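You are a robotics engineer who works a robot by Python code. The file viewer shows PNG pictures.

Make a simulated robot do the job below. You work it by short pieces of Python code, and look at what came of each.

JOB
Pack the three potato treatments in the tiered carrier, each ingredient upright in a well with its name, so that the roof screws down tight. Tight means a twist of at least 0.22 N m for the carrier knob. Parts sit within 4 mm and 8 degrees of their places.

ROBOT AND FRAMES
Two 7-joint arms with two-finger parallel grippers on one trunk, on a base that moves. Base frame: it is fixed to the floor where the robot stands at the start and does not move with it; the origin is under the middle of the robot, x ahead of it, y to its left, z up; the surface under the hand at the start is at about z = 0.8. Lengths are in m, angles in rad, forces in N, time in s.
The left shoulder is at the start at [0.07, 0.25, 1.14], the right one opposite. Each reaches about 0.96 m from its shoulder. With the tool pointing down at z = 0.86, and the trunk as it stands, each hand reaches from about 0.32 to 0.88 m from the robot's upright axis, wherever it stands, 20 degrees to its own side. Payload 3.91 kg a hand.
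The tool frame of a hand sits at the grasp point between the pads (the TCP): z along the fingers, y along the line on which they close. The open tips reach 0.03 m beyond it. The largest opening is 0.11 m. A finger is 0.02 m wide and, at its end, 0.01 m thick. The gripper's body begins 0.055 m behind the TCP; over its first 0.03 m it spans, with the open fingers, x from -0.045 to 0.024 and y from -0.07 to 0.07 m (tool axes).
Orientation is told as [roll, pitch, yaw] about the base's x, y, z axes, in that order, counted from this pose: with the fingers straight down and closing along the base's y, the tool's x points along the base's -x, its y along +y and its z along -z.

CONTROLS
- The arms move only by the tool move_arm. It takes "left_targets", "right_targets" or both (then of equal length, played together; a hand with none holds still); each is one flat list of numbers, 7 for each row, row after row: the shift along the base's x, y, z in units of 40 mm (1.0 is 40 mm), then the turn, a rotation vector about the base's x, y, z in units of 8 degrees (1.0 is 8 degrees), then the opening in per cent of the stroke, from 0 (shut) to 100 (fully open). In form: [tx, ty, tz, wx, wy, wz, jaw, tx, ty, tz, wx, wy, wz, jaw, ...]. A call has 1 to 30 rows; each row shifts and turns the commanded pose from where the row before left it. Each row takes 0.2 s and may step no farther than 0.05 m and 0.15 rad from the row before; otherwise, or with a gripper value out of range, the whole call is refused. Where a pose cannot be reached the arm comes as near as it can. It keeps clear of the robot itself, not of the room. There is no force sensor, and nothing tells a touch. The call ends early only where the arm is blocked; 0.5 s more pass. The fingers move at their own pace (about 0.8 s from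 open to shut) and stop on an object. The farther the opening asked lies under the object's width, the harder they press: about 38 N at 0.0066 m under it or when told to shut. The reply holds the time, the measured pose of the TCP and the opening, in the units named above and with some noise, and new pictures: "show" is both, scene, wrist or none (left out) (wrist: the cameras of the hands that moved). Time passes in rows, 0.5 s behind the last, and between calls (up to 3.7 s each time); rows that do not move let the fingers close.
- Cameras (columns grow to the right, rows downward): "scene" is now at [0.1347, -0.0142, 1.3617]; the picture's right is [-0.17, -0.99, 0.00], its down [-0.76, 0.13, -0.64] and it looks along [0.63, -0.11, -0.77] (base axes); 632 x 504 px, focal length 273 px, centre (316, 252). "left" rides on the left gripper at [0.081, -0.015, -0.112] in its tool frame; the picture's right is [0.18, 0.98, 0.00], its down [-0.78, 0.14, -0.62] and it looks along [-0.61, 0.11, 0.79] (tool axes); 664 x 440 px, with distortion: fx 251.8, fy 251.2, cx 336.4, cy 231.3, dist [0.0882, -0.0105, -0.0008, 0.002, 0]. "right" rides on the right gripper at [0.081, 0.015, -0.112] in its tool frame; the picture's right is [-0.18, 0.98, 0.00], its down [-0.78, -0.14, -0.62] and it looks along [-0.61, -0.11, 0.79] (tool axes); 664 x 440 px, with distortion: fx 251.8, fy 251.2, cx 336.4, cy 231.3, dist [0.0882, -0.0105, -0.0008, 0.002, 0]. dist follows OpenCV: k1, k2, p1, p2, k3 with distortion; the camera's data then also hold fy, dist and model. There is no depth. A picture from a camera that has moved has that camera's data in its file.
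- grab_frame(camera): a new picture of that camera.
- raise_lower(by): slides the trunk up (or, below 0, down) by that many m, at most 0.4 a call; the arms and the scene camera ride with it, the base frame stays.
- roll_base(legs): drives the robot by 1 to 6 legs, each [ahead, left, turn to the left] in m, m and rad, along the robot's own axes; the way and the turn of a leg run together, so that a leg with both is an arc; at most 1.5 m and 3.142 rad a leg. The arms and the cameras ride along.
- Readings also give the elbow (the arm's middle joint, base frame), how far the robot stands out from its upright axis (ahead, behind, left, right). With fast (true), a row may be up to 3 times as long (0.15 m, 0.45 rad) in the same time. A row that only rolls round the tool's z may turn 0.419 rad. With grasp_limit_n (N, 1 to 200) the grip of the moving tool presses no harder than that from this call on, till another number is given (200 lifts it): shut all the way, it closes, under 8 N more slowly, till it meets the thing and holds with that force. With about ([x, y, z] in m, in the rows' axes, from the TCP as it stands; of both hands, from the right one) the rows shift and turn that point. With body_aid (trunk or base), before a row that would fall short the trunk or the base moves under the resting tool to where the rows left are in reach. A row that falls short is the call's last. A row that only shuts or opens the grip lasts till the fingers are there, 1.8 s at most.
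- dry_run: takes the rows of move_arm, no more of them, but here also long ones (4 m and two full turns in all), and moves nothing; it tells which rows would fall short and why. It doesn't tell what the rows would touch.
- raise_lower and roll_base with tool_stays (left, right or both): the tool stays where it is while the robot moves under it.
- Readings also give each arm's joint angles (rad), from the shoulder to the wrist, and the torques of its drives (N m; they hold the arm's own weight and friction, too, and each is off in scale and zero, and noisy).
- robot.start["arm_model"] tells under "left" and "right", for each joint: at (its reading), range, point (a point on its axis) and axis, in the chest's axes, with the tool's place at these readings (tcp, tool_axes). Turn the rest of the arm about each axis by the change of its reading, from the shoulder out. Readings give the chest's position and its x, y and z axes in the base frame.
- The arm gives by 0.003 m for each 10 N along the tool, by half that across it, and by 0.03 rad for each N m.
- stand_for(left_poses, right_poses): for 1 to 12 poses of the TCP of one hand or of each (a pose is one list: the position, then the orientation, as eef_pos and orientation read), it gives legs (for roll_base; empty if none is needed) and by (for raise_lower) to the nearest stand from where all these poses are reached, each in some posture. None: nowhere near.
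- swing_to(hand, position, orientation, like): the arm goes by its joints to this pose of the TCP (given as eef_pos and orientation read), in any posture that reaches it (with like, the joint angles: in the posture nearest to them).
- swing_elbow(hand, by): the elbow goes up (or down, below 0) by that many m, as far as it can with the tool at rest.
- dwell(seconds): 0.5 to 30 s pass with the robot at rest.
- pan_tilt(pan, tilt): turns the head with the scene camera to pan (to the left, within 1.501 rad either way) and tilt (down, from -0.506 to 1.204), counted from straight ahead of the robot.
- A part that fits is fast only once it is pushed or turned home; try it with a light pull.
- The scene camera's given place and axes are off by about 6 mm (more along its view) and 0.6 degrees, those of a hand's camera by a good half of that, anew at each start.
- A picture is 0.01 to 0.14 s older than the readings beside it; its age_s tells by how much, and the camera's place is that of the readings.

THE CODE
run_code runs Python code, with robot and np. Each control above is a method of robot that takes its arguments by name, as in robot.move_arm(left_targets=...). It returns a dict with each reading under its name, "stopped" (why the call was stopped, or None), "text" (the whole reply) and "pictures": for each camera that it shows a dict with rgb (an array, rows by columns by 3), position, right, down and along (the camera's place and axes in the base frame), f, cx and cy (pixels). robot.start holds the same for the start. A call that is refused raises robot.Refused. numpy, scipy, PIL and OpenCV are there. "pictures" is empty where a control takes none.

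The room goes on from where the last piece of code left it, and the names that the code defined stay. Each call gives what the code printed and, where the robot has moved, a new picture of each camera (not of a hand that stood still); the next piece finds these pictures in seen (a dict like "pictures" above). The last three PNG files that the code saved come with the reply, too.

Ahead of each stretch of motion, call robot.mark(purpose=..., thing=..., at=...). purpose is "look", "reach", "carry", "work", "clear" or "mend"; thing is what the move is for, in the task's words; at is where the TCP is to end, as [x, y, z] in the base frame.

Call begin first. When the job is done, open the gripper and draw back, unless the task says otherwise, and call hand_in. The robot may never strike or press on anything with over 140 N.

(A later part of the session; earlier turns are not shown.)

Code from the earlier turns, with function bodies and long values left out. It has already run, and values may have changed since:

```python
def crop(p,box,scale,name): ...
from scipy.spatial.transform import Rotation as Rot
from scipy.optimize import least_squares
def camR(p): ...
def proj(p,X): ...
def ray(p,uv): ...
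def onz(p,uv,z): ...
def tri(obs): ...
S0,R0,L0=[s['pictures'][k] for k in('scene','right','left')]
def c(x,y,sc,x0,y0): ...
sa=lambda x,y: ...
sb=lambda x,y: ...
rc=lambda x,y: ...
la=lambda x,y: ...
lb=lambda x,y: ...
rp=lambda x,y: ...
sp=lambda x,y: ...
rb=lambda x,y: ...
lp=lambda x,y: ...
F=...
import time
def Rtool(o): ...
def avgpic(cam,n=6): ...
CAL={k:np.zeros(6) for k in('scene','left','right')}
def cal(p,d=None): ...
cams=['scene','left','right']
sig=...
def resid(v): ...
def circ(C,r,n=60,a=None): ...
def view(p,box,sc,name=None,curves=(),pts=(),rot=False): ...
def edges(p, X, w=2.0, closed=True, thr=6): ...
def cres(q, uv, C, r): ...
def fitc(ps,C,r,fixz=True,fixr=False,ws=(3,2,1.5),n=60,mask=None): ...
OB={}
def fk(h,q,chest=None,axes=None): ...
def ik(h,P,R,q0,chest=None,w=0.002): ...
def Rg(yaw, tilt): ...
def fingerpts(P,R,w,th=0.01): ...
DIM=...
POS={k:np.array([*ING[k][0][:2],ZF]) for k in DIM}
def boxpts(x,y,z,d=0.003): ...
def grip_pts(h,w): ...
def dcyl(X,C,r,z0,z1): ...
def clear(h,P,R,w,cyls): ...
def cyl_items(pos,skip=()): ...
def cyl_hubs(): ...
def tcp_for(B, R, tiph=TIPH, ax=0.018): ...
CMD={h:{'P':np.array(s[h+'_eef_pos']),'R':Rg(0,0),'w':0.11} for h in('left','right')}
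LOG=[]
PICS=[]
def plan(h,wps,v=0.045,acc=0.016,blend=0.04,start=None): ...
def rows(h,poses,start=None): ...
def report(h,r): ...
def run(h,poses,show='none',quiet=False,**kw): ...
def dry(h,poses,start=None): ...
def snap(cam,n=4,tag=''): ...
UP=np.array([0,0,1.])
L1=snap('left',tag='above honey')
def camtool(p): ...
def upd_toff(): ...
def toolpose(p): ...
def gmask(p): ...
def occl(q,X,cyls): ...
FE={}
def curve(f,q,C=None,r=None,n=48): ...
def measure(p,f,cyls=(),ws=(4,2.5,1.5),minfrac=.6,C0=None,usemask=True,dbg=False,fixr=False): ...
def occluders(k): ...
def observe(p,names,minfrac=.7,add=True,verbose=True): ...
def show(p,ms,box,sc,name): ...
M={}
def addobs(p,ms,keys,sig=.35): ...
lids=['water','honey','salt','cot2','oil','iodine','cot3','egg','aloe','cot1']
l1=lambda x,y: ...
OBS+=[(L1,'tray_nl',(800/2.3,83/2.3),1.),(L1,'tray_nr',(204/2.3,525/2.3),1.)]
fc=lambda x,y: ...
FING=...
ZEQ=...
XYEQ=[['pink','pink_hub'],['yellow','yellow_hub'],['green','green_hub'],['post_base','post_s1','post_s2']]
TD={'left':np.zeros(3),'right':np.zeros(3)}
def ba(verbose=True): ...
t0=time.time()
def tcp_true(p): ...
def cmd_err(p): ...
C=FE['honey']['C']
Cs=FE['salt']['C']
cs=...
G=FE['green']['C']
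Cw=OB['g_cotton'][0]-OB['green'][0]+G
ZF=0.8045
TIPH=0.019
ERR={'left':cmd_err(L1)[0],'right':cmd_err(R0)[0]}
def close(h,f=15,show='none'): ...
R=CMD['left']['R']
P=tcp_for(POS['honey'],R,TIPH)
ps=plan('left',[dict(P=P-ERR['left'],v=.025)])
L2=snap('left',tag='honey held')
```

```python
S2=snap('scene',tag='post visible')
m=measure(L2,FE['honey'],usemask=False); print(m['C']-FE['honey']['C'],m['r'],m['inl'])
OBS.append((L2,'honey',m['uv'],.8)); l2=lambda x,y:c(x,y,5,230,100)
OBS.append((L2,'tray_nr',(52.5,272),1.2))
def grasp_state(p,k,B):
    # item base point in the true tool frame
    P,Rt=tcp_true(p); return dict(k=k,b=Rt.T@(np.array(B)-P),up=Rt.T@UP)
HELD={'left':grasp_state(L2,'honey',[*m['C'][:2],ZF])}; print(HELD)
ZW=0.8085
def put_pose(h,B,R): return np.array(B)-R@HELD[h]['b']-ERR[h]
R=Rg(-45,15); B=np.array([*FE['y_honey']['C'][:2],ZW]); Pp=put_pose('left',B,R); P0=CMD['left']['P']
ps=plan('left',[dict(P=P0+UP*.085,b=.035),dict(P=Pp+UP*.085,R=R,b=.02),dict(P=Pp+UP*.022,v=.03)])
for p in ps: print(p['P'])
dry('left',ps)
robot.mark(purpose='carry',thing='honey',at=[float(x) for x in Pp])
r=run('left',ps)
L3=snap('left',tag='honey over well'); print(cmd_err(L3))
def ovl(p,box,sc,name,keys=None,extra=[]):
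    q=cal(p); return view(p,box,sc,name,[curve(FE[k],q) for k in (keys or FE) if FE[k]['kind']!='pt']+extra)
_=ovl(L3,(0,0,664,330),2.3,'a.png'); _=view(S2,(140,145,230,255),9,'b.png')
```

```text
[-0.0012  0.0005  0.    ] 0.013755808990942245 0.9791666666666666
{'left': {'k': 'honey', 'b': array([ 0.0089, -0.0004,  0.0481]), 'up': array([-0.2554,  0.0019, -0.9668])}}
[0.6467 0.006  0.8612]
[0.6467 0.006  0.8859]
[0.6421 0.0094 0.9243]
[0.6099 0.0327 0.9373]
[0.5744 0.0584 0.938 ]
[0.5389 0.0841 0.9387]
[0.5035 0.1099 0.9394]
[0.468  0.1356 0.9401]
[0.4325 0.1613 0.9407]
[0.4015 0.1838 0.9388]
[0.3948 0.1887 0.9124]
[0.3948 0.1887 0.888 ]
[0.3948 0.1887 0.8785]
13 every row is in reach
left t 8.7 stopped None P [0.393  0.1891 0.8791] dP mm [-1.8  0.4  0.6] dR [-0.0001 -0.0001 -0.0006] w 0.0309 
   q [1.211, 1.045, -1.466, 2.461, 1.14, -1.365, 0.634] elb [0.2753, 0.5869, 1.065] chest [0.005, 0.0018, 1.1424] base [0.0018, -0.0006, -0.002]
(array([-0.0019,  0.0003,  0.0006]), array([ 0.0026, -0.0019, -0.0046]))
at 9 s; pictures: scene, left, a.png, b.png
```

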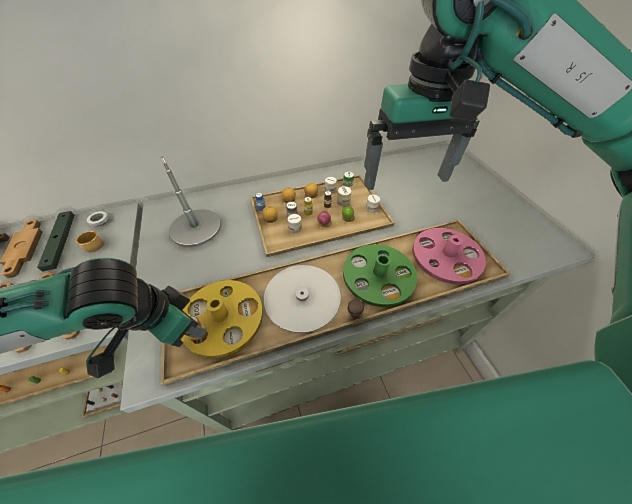

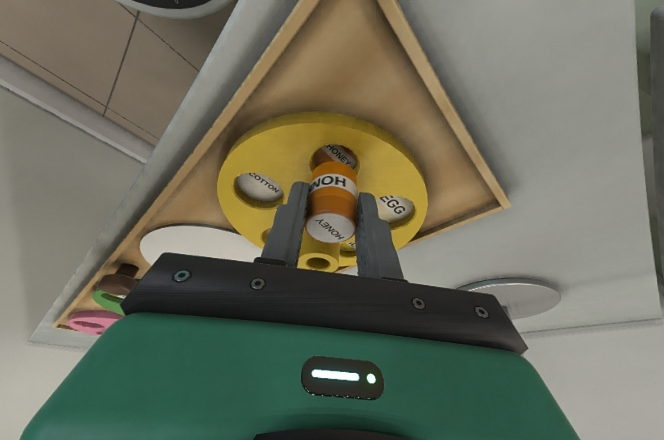

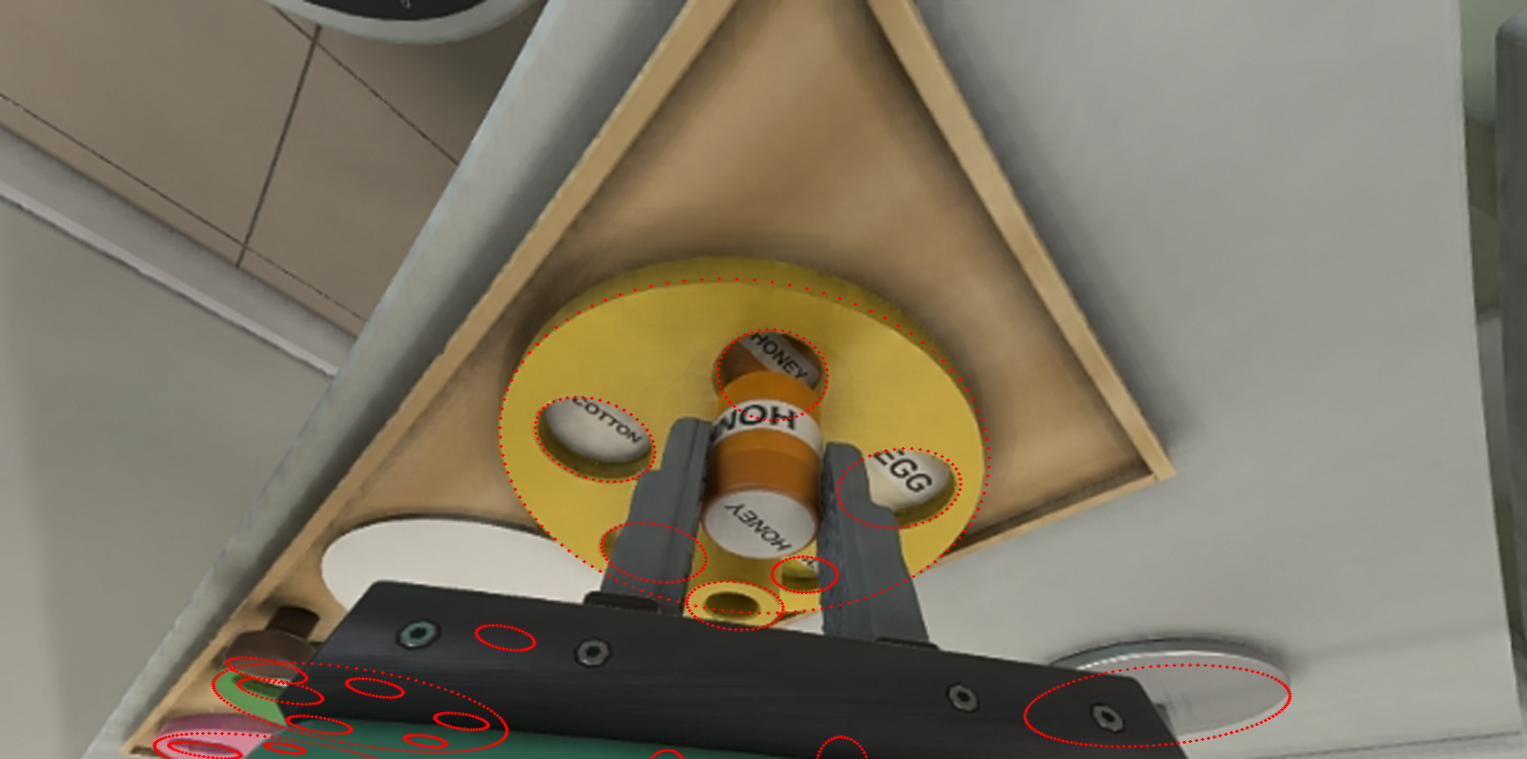

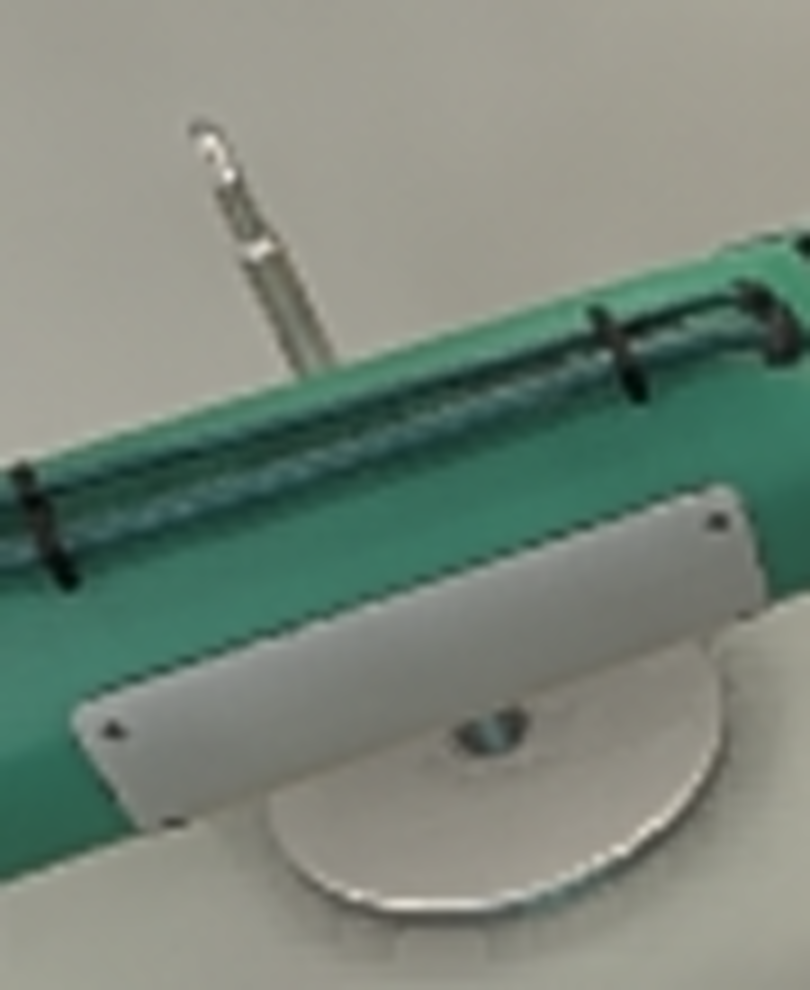

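```python
S3=snap('scene',8,tag='post free')
def held_cyl(p):
    h=p['cam']
    if h=='scene' or not HELD.get(h): return []
    P,Rt=tcp_true(p); B=P+Rt@HELD[h]['b']; r,hh=DIM[HELD[h]['k']]; return [(B,r,B[2],B[2]+hh)]
DIM['honey']=(.0157,.046); POS.pop('honey')
def observe(p,names,minfrac=.7,verbose=True,**kw):
    out={}
    for k in names:
        if FE[k]['kind']=='pt': continue
        m=measure(p,FE[k],occluders(k)+held_cyl(p),minfrac=minfrac,**kw)
        if m is None or m['inl']<minfrac*.6: continue
        out[k]=m
        if verbose: print('  %-10s d mm'%k,np.round((m['C']-FE[k]['C'])[:2]*1000,1),'r %.4f (%.4f) e %.2f inl %.2f'%(m['r'],FE[k]['r'],m['e'],m['inl']))
    return out
ms=observe(L3,['yellow','y_cotton','y_honey','y_egg'],.4,ws=(2.5,1.5,1))
mh=measure(L3,FE['yellow_hub'],usemask=False); print(mh['C']-FE['yellow_hub']['C'],mh['r'],mh['inl']); ms['yellow_hub']=mh
Cc=ms['y_cotton']['C']
_=view(L3,(210,100,440,290),6,'a.png',[curve(FE[k],cal(L3),m['C'],m['r']) for k,m in ms.items()]+[circ([Cc[0],Cc[1],.8085],.0195,40)])
_=view(S3,(140,145,230,255),9,'b.png')
```

```text
yellow     d mm [-0.  -1.3] r 0.0899 (0.0904) e 0.19 inl 0.67
  y_cotton   d mm [-0.7  0.4] r 0.0196 (0.0204) e 0.12 inl 0.79
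  y_honey    d mm [ 1.1 -1.9] r 0.0182 (0.0171) e 0.13 inl 0.52
  y_egg      d mm [-0.8 -0.9] r 0.0218 (0.0226) e 0.15 inl 0.46
[-0.0005 -0.0009  0.    ] 0.016301438142826384 0.6666666666666666
at 9 s; pictures: a.png, b.png
```

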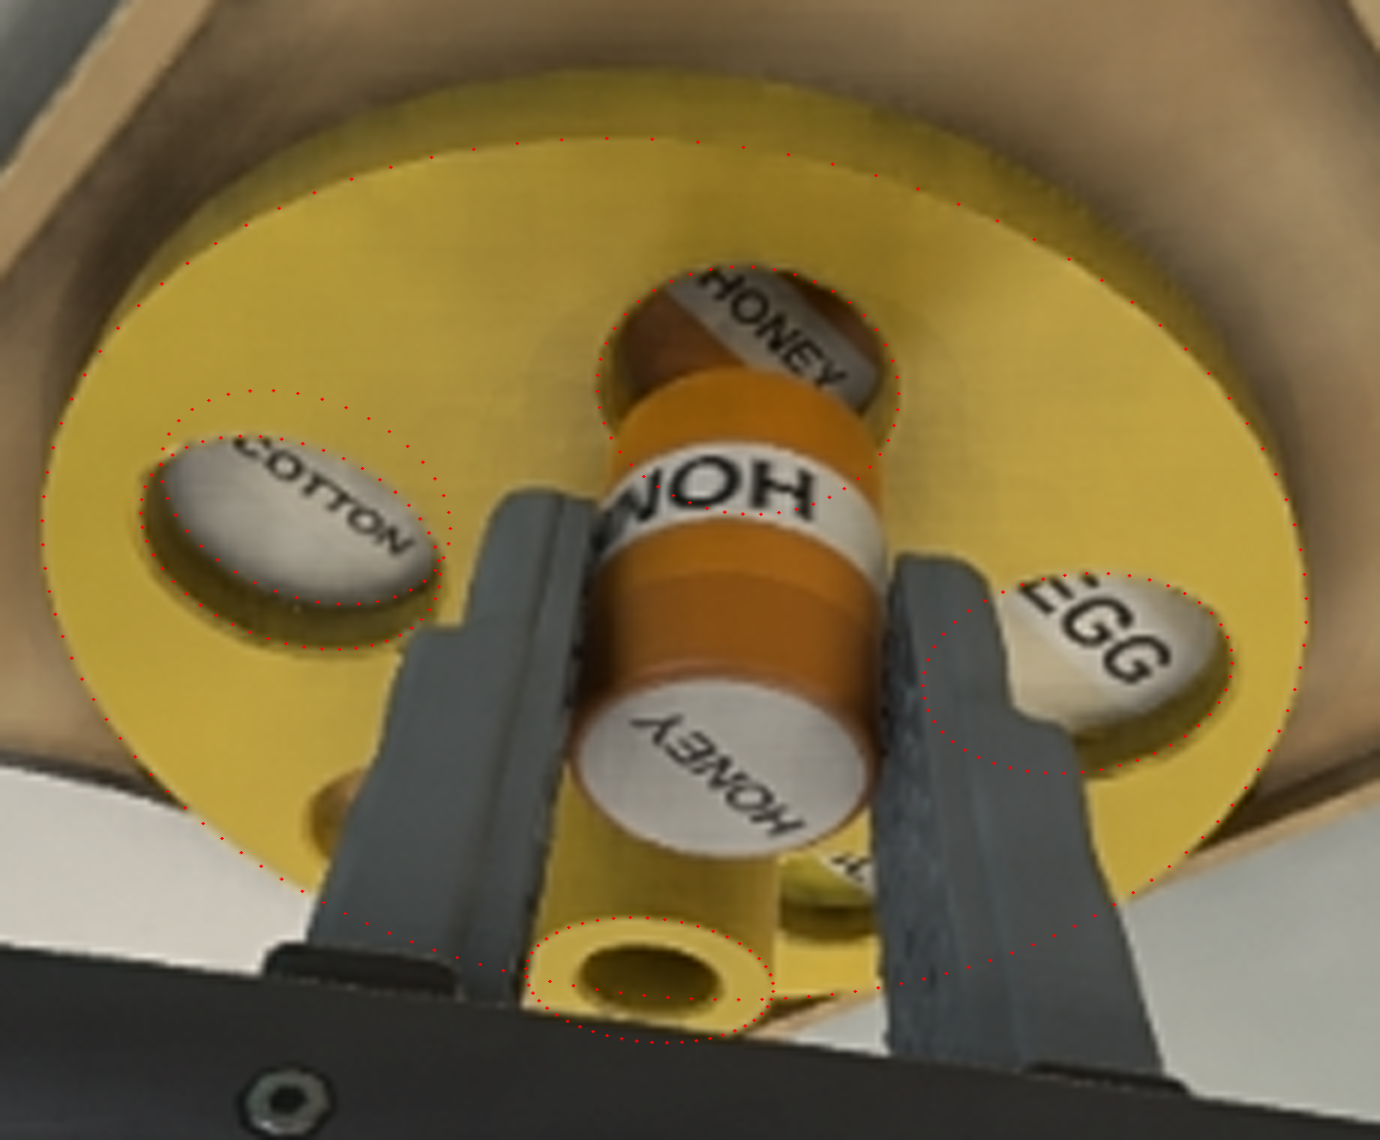

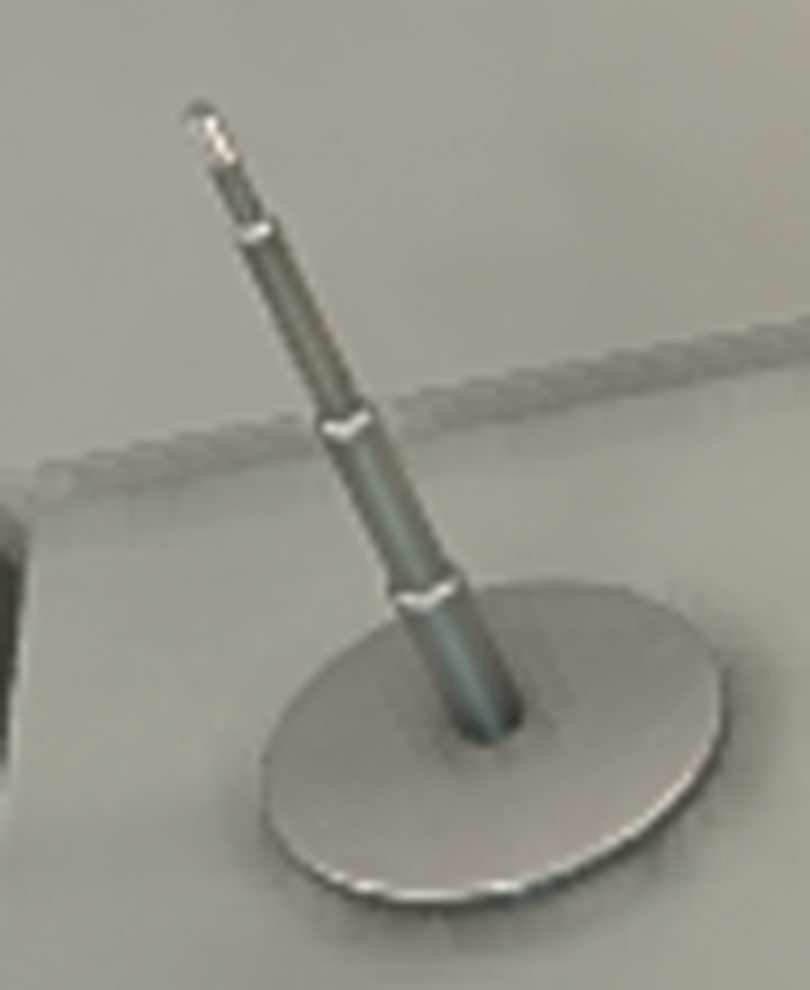

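```python
addobs(L3,ms,['yellow','yellow_hub'],.4); addobs(L3,ms,['y_cotton','y_honey','y_egg'],.9)
OBS.append((L3,'big_fl',(1175/2.3,475/2.3),1.2))
WELLS={'green':['g_potato','g_lime','g_water','g_cotton','g_salt'],'pink':['p_potato','p_cotton','p_aloe','p_onion','p_iodine'],'yellow':['y_potato','y_oil','y_egg','y_honey','y_cotton']}
def regular():
    seen_={o[1] for o in OBS}
    for t,ws in WELLS.items():
        Ct=FE[t]['C']; z=[complex(*(FE[k]['C']-Ct)[:2])*np.exp(-2j*np.pi*i/5) for i,k in enumerate(ws) if k in seen_]
        zm=np.mean(z); print(t,Ct,'rho %.4f phase %.1f'%(abs(zm),np.degrees(np.angle(zm))),np.round(np.abs(np.array(z)-zm)*1000,1))
        zm=zm/abs(zm)*RHO
        for i,k in enumerate(ws):
            u=zm*np.exp(2j*np.pi*i/5); FE[k]['C']=Ct+[u.real,u.imag,0]
        FE[t+'_hub']['C']=np.array([Ct[0],Ct[1],FE['yellow_hub']['C'][2]])
RHO=0.059
ba(False); regular()
def cyl_hubs(): return {k+'_hub':(FE[k]['C'],.0165,.8,.867) for k in('green','yellow','pink')}
print(FE['honey']['C'])
m=measure(L3,dict(FE['honey'],C=tcp_true(L3)[0]+tcp_true(L3)[1]@HELD['left']['b']+UP*(FE['honey']['C'][2]-ZF)),usemask=False)
Bh=m['C']-UP*(FE['honey']['C'][2]-ZF); ZW=FE['yellow']['C'][2]-.009
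d=np.array([*FE['y_honey']['C'][:2],ZW+.0005])-Bh; print('base now',Bh,'move',d)
```

```text
scene [ 0.0014  0.0008 -0.0102 -0.0035  0.0012  0.0016] sd [0.002  0.002  0.0016 0.0028 0.0028 0.0018]
left [ 0.0023 -0.0029 -0.0016  0.0045 -0.0004 -0.0022] sd [0.0009 0.0011 0.0013 0.0028 0.0024 0.0019]
right [ 0.003   0.0021  0.0033 -0.0007 -0.0034  0.0022] sd [0.0013 0.0014 0.0013 0.0026 0.0024 0.002 ]
tool shift {'left': array([ 0.0004,  0.0002, -0.0002]), 'right': array([ 0.0008, -0.0003,  0.0007])} finger [-0.0002  0.0008  0.    ] rms 0.3464053304259527
green [ 0.4855 -0.2377  0.8181] rho 0.0589 phase -172.2 [0.]
pink [ 0.5139 -0.4362  0.8181] rho 0.0595 phase -171.9 [0.8 0.9 0.3]
yellow [0.436  0.1438 0.8181] rho 0.0589 phase -81.6 [0.2 0.1 0.3 0.3 0.2]
[0.6487 0.0043 0.8493]
base now [0.3961 0.1855 0.8304] move [-0.0013  0.0005 -0.0207]
at 9 s; pictures: none, as the robot has not moved
```

```python
P0=CMD['left']['P']
ps=plan('left',[dict(P=P0+[d[0],d[1],-.006],v=.012,b=.003),dict(P=P0+d,v=.008)])
r=run('left',ps)
L4=snap('left',tag='honey in well'); print(cmd_err(L4))
_=ovl(L4,(210,100,440,290),5,'a.png',['yellow','y_honey','y_cotton','y_egg','yellow_hub'])
```

```text
left t 9.7 stopped None P [0.3907 0.1912 0.8597] dP mm [-2.8  2.1  2. ] dR [-0.0009 -0.0022 -0.0033] w 0.0309 
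   q [1.168, 1.047, -1.492, 2.449, 1.077, -1.337, 0.628] elb [0.2723, 0.5867, 1.0561] chest [0.0051, 0.0018, 1.1424] base [0.0018, -0.0006, -0.002]
(array([-0.0027,  0.0012,  0.0011]), array([ 0.0016, -0.0013, -0.0016]))
at 10 s; pictures: scene, left, a.png
```

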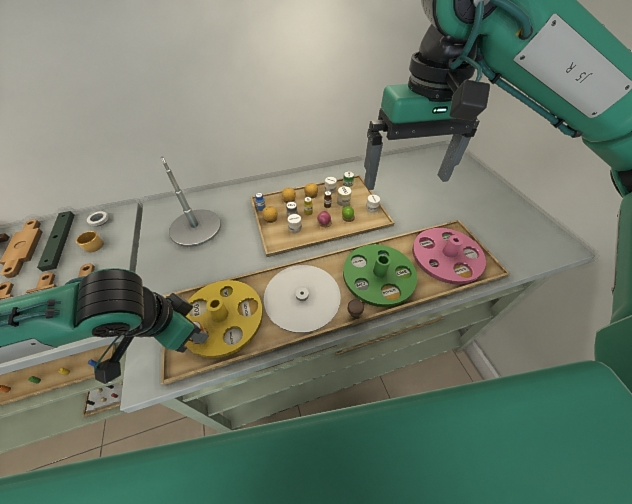

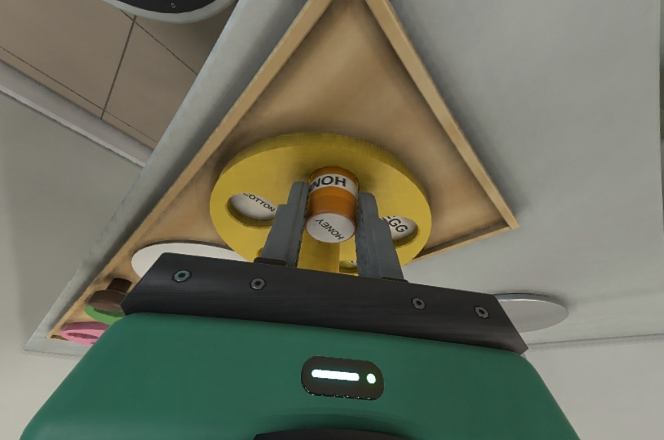

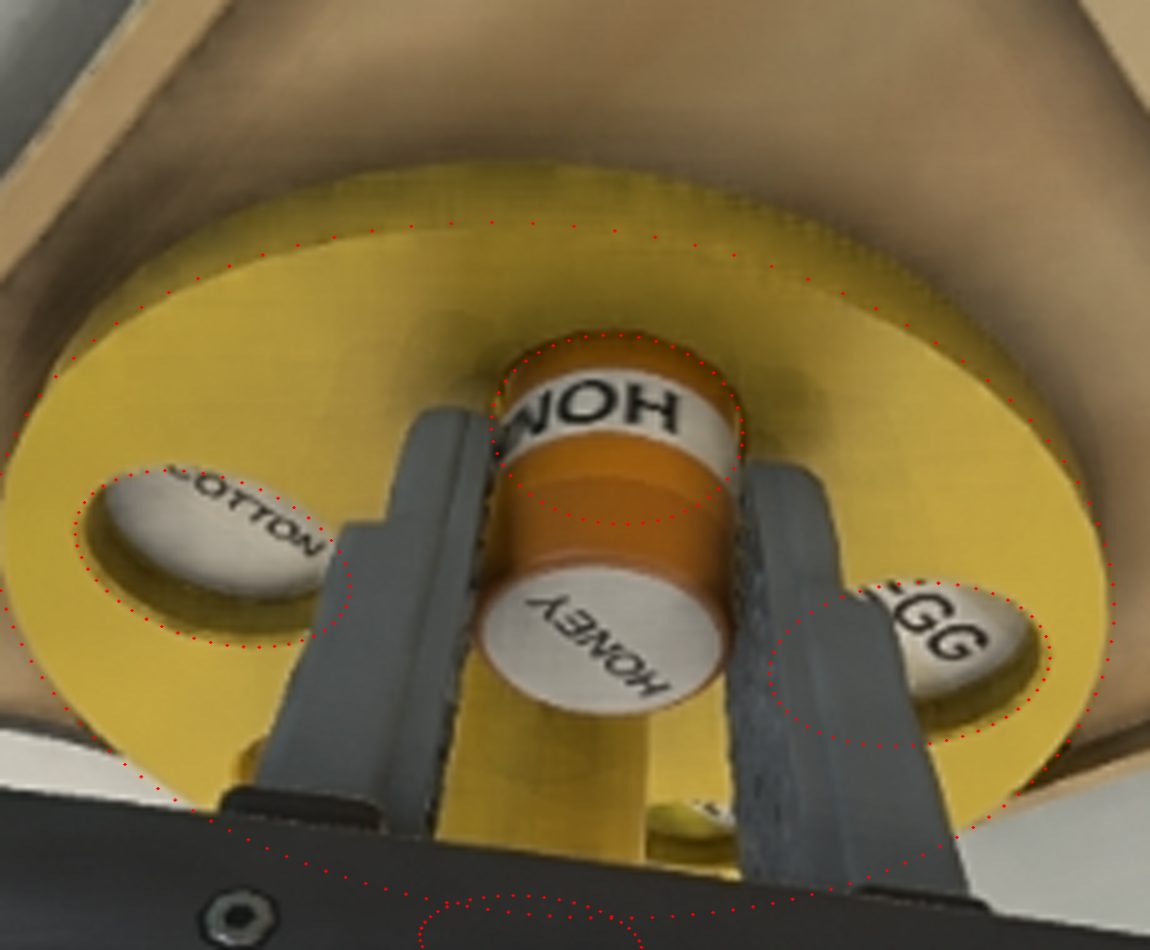

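```python
def fl(P): return [float(x) for x in P]
PLACED={}
def release(h,well,lift=.055,extra=.011):
    k=HELD[h]['k']; w=LOG[-1][2][h+'_gripper_width']+extra; P0=CMD[h]['P']
    robot.mark(purpose='clear',thing=NAME[k],at=fl(P0+UP*lift))
    c0=dict(CMD[h],w=w)
    r=run(h,[c0]+plan(h,[dict(P=P0+UP*lift,v=.03)],start=c0),quiet=True)
    HELD[h]=None; POS[k]=np.array([*FE[well]['C'][:2],ZW]); PLACED[k]=well
    return r
NAME={k:k for k in DIM}; NAME.update(potA='potato',potB='potato',potC='potato',cot1='cotton',cot2='cotton',cot3='cotton')
def all_cyls(skip=()): return {**cyl_items(POS,skip),**cyl_hubs()}
def path_clear(h,ps,skip=()):
    cy=all_cyls(skip); return min((clear(h,p['P']+ERR[h],p['R'],p['w'],cy) for p in ps))
def reach(h,k,yaw,tilt=15,hover=.05,go=True,margin=.013,zc=.925,via=None):
    R=Rg(yaw,tilt); P=tcp_for(POS[k],R,TIPH)-ERR[h]; w=2*DIM[k][0]+margin
    P0=CMD[h]['P']; wps=[]
    if P0[2]<zc-.002: wps.append(dict(P=np.array([*(P0[:2]+.12*(P[:2]-P0[:2])),zc]),b=.02))
    if via is not None: wps+=via
    wps+=[dict(P=np.array([P[0],P[1],max(zc,P[2]+hover+.015)]),R=R,w=w,b=.025),dict(P=P+UP*hover)]
    ps=plan(h,wps)
    print('grasp clearance',clear(h,P+ERR[h],R,w,all_cyls([k])),'path',path_clear(h,ps))
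    t=robot.dry_run(**{h+'_targets':rows(h,ps+[dict(P=P,R=R,w=w)])})['text']; print(len(ps),t)
    if not go or 'every row is in reach' not in t: return None
    robot.mark(purpose='reach',thing=NAME[k],at=fl(P+ERR[h])); run(h,ps)
    p=snap(h,tag='above '+k); e=cmd_err(p); print('err',e); ERR[h]=e[0]; return p
POS['potA'][:2]=[0.7365,0.015]
release('left','y_honey'); L5=snap('left',tag='honey released')
print(ERR)
L6=reach('left','potA',-15)
ovl(L5,(160,20,500,290),4,'a.png',['yellow','y_honey','y_cotton','y_egg','yellow_hub','y_potato','y_oil'])
if L6: _=ovl(L6,(100,50,500,300),3.8,'b.png')
```

```text
{'left': array([-0.0021,  0.0011,  0.0008]), 'right': array([-0.0006, -0.0004, -0.0006])}
grasp clearance (np.float64(0.011284471975717986), 'salt') path (np.float64(0.02166785722852944), 'potA')
12 every row is in reach
left t 15.1 stopped None P [0.7319 0.0153 0.9046] dP mm [-2.2  0.2  3. ] dR [-0.0026  0.0015  0.    ] w 0.0547 
   q [1.401, 0.239, -1.421, 1.237, 1.204, -1.419, 0.73] elb [0.4575, 0.3269, 1.0756] chest [0.0047, -0.0004, 1.1399] base [0.0018, -0.0006, -0.002]
err (array([-0.0012, -0.0001,  0.0021]), array([-0.0012,  0.0015,  0.0016]))
at 15 s; pictures: scene, left, a.png, b.png
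```

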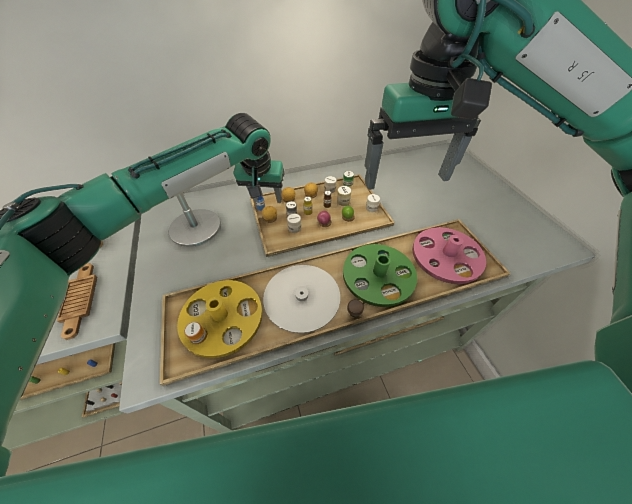

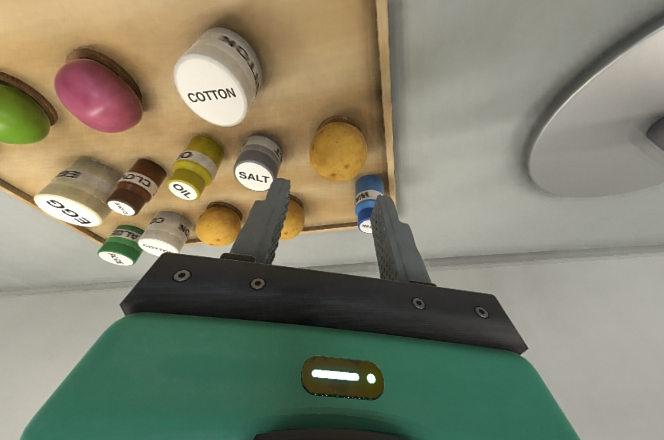

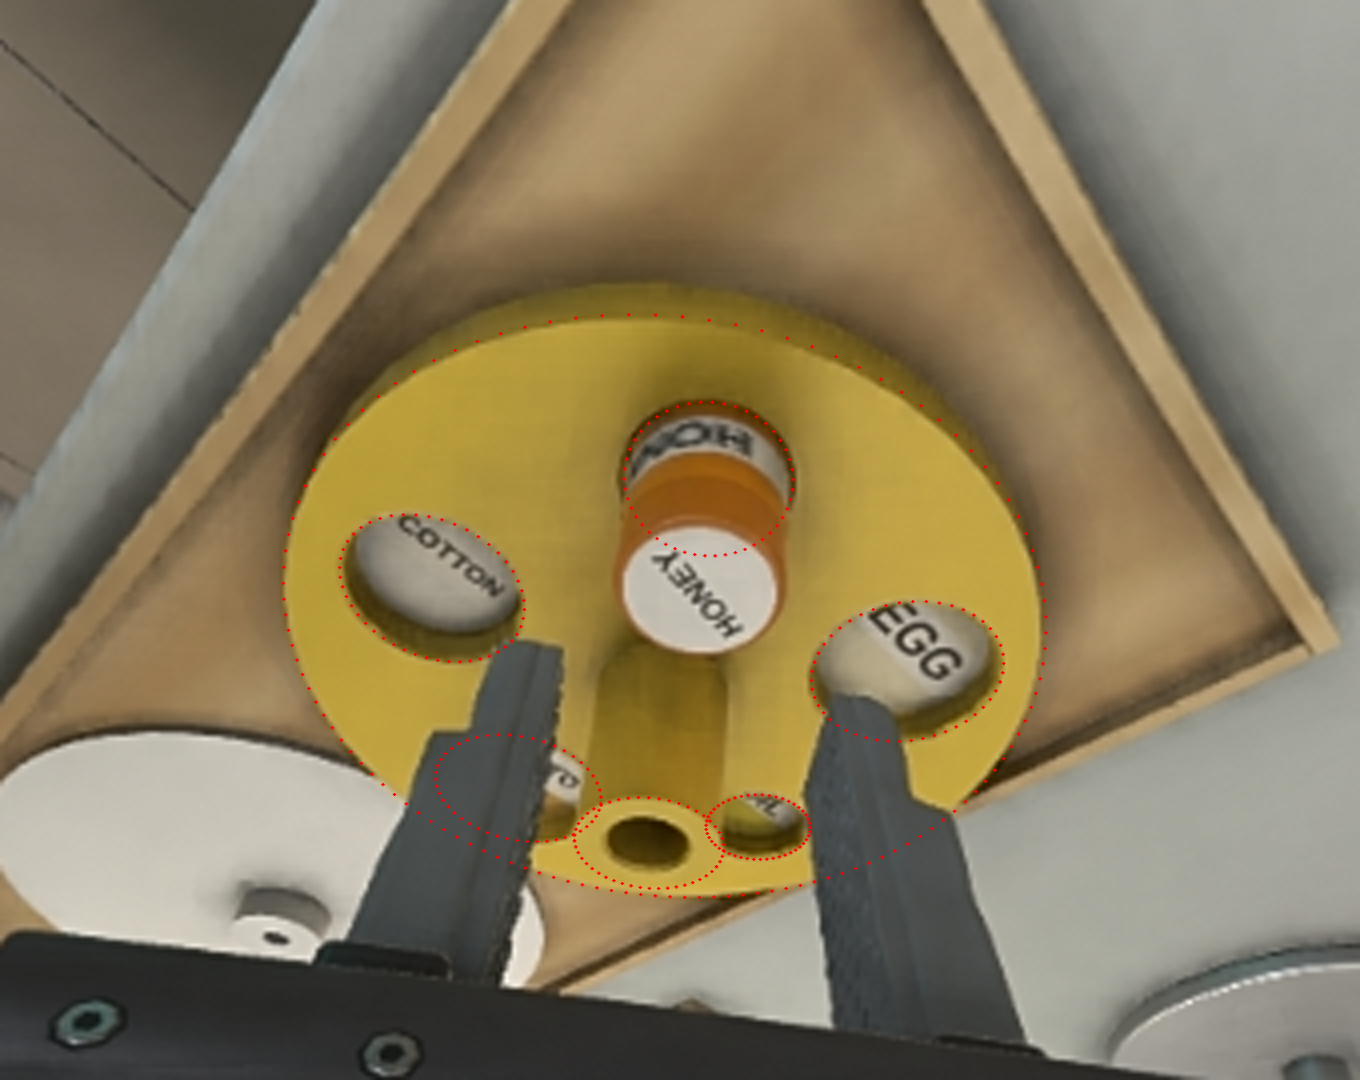

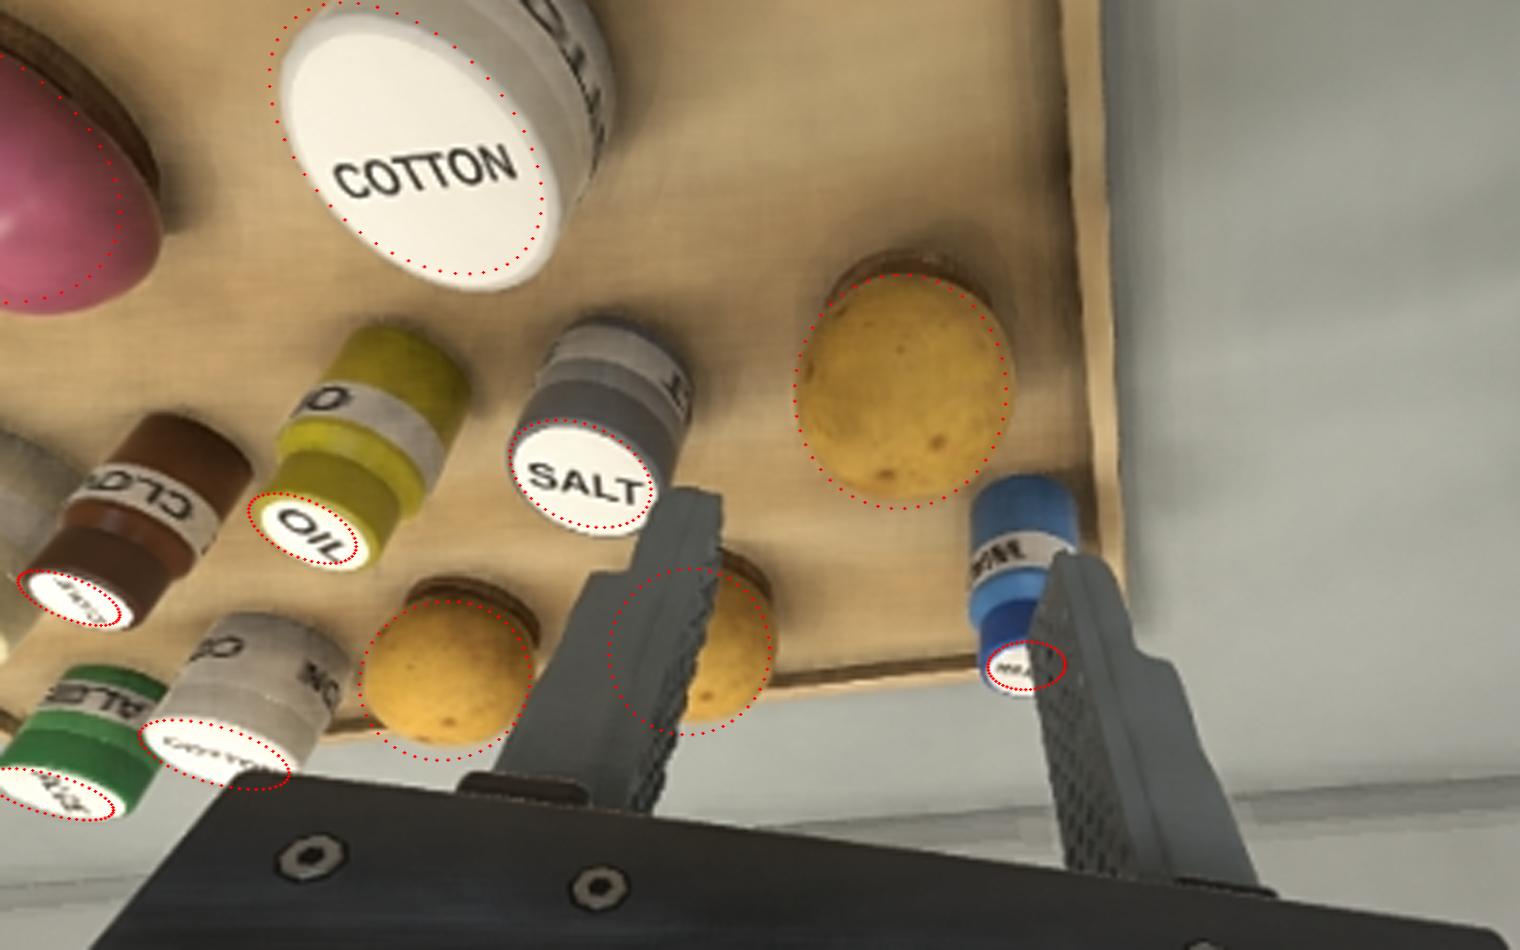

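```python
NAME['iodine']='clove'
ms5=observe(L5,['yellow','y_cotton','yellow_hub','y_egg'],.5,ws=(2.5,1.5,1))
addobs(L5,ms5,['yellow','yellow_hub'],.4); addobs(L5,ms5,['y_cotton','y_egg'],.9)
OBS.append((L5,'big_fl',c(1341,643,4,160,20),1.2))
def lid(p,k,C0=None,thr=None):
    # white lid label by its colour, fitted as a circle
    q=cal(p); f=FE[k]; C=(f['C'] if C0 is None else C0)
    return measure(p,f,[],ws=(4,2,1.2),C0=C,minfrac=.55)
l6=lambda x,y:c(x,y,3.8,100,50); q=cal(L6); ms6={}
for k,uv in dict(cot2=l6(425,155),salt=l6(586,481),oil=l6(312,537),iodine=l6(80,601),egg=(68,209),aloe=l6(60,795),cot3=l6(215,757)).items():
    m=lid(L6,k,onz(q,uv,FE[k]['C'][2]))
    if m: ms6[k]=m; print(k,np.round((m['C']-FE[k]['C'])*1000,1),round(m['r'],4),round(m['e'],2),round(m['inl'],2))
_=show(L6,ms6,(0,20,420,280),3.6,'a.png')
```

```text
yellow     d mm [-0.2 -0.4] r 0.0897 (0.0904) e 0.12 inl 0.71
  y_cotton   d mm [-0.6  0.7] r 0.0197 (0.0204) e 0.13 inl 0.67
  yellow_hub d mm [ 0.7 -1.2] r 0.0173 (0.0165) e 0.15 inl 0.60
  y_egg      d mm [-0.  -0.6] r 0.0227 (0.0226) e 0.28 inl 0.44
cot2 [2.  1.1 0. ] 0.0184 0.15 0.96
salt [1.9 0.3 0. ] 0.0139 0.07 0.75
oil [1.8 1.4 0. ] 0.009 0.06 1.0
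iodine [0.9 1.8 0. ] 0.0085 0.09 1.0
egg [0.  3.6 0. ] 0.0203 0.08 1.0
at 15 s; pictures: a.png
```

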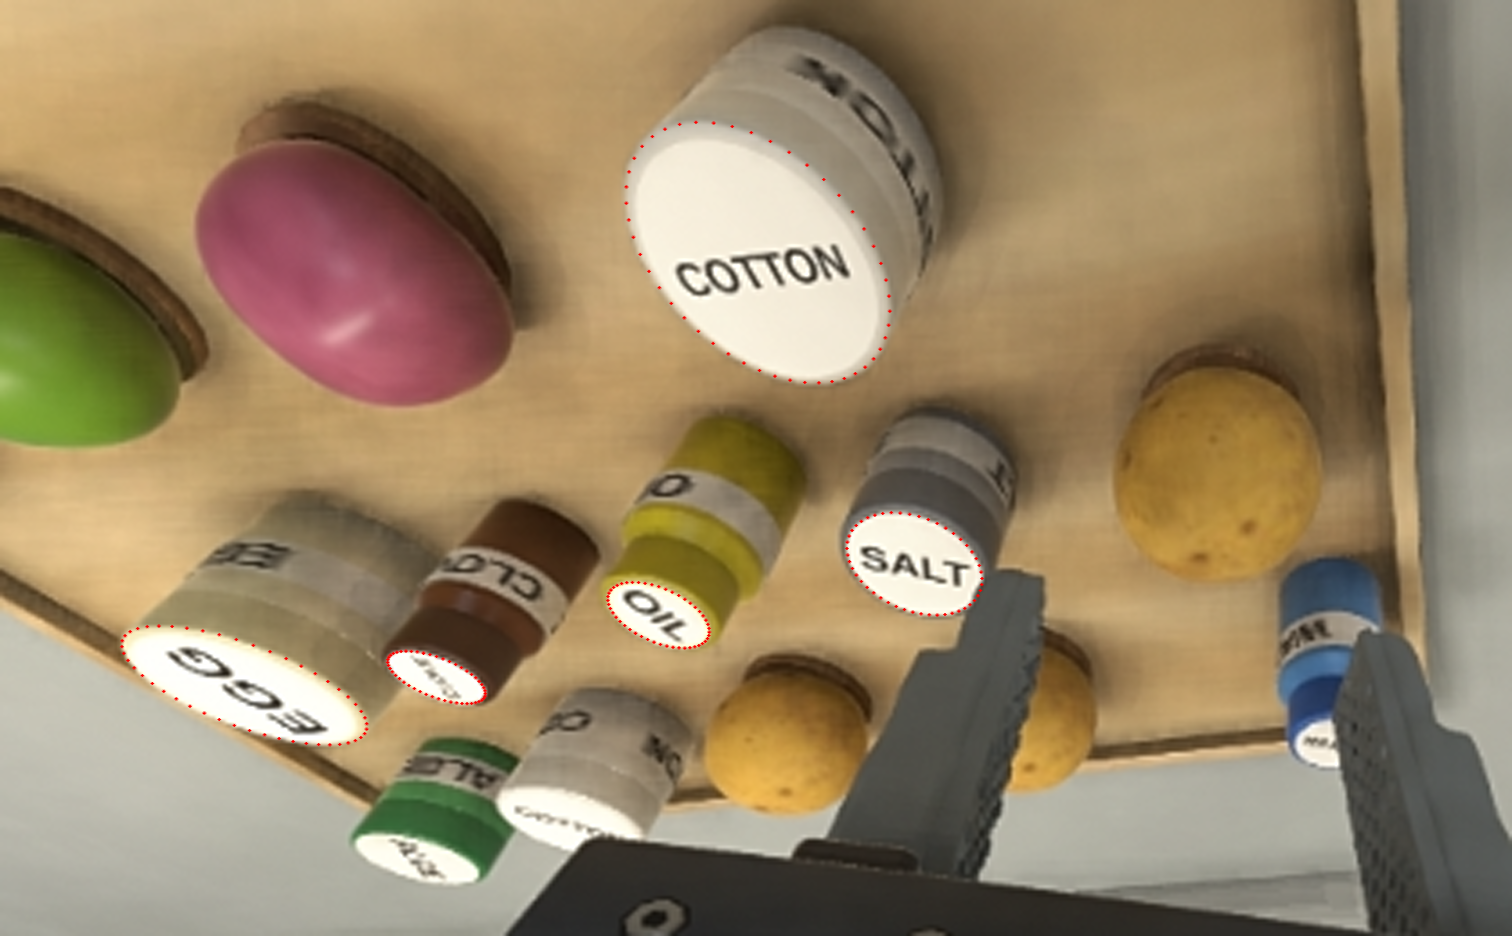

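```python
m=measure(L6,FE['aloe'],[],ws=(4,2,1.2),C0=onz(q,(116,238.5),FE['aloe']['C'][2]),usemask=False); print(m['C']-FE['aloe']['C'],m['r'],m['inl']); ms6['aloe']=m
addobs(L6,ms6,list(ms6),.4); OBS.append((L6,'cot3',c(577,819,3.6,0,20),1.0))
OBS.append((L1,'oil',l1(663,808),1.0))
ba(False); regular()
for k in lids: print(k,FE[k]['C'])
def fit_ell(k,pics,ws=(4,2.5,1.5),fixshape=False):
    f=FE[k]
    for w in ws:
        E=[]
        for p in pics:
            q=cal(p); X=curve(f,q); uv0=proj(q,X); H,W=p['rgb'].shape[:2]
            uv,ok,g=edges(p,X,w if p['cam']!='scene' else min(w,1.5)); ui=np.clip(uv0,0,[W-1,H-1]).astype(int)
            ok&=(gmask(p)[ui[:,1],ui[:,0]]==0)&~occl(q,X,occluders(k))
            # leave out the part of the outline that lies against the ring
            G=np.atleast_2d(onz(q,uv0,ZF+.003)); ok&=np.hypot(*(G-f['C'])[:,:2].T)>f['r']*1.0
            t=np.roll(uv0,-1,0)-np.roll(uv0,1,0); t/=np.linalg.norm(t,axis=1,keepdims=True); n=np.stack([t[:,1],-t[:,0]],1)
            if ok.sum()>5: E.append((q,uv,n,ok))
        def g_(v):
            ff=dict(f,C=v[:3],r=v[3],asp=v[4]/v[3])
            return np.concatenate([((proj(q,curve(ff,q))-uv)*n).sum(1)[ok] for q,uv,n,ok in E])
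        o=least_squares(g_,[*f['C'],f['r'],f['r']*f['asp']],loss='cauchy',f_scale=.5,x_scale=.001)
        f['C']=o.x[:3].copy(); f['r']=o.x[3]; f['asp']=o.x[4]/o.x[3]
    print(k,f['C'],'r %.4f rz %.4f'%(f['r'],f['r']*f['asp']),'views',len(E),'e %.2f'%np.median(abs(o.fun)))
for k in POS:
    if k not in PLACED: POS[k]=np.array([*FE[k]['C'][:2],ZF])
FE['potA']['C']=np.array([.7375,.0155,.825]); FE['potB']['C']=np.array([.8165,-.048,.825]); FE['potC']['C']=np.array([.8275,-.121,.825])
for k in('potA','potB','potC','lime','onion'): fit_ell(k,[S0,S3,L0,R0,L1,L6])
ks=['potA','potB','potC','lime','onion']
ovl(L6,(0,20,420,280),3.6,'a.png',ks); _=ovl(L1,(140,80,460,280),4.5,'b.png',ks)
```

```text
[-0.0459  0.0376  0.    ] 0.01552615257340326 0.5208333333333334
scene [ 0.0021 -0.0012 -0.0123 -0.0061  0.0001  0.002 ] sd [0.002  0.0019 0.0014 0.0026 0.0026 0.0017]
left [ 0.0022 -0.0032 -0.0028  0.0021  0.0022 -0.0025] sd [0.0007 0.001  0.0011 0.002  0.0017 0.0017]
right [ 0.0023  0.0025  0.0021 -0.0007 -0.0029  0.0034] sd [0.0013 0.0014 0.0012 0.0026 0.0023 0.002 ]
tool shift {'left': array([ 0.0005,  0.0002, -0.    ]), 'right': array([ 0.001 , -0.0009,  0.0002])} finger [-0.0001  0.001   0.    ] rms 2.8390643757753535
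green [ 0.4851 -0.238   0.8187] rho 0.0589 phase -172.2 [0.]
pink [ 0.5133 -0.4365  0.8187] rho 0.0595 phase -171.9 [0.7 0.8 0.2]
yellow [0.4357 0.1444 0.8187] rho 0.0591 phase -81.6 [0.1 0.2 0.3 0.4 0.4]
water [0.7897 0.0398 0.8561]
honey [0.6486 0.0047 0.8494]
salt [ 0.7459 -0.0506  0.8407]
cot2 [ 0.6844 -0.0517  0.8432]
oil [ 0.7444 -0.0996  0.8567]
iodine [ 0.7646 -0.1635  0.8543]
cot3 [ 0.8403 -0.1881  0.8431]
egg [ 0.7733 -0.2174  0.8496]
aloe [ 0.8581 -0.2528  0.8429]
cot1 [ 0.729  -0.2962  0.8432]
potA [0.7381 0.015  0.8265] r 0.0221 rz 0.0194 views 4 e 0.27
potB [ 0.8167 -0.049   0.8247] r 0.0224 rz 0.0208 views 4 e 0.13
potC [ 0.827  -0.1224  0.8255] r 0.0215 rz 0.0206 views 3 e 0.27
lime [ 0.7045 -0.2122  0.8222] r 0.0184 rz 0.0195 views 6 e 0.14
onion [ 0.6952 -0.1384  0.8208] r 0.0198 rz 0.0202 views 6 e 0.23
at 15 s; pictures: a.png, b.png
```

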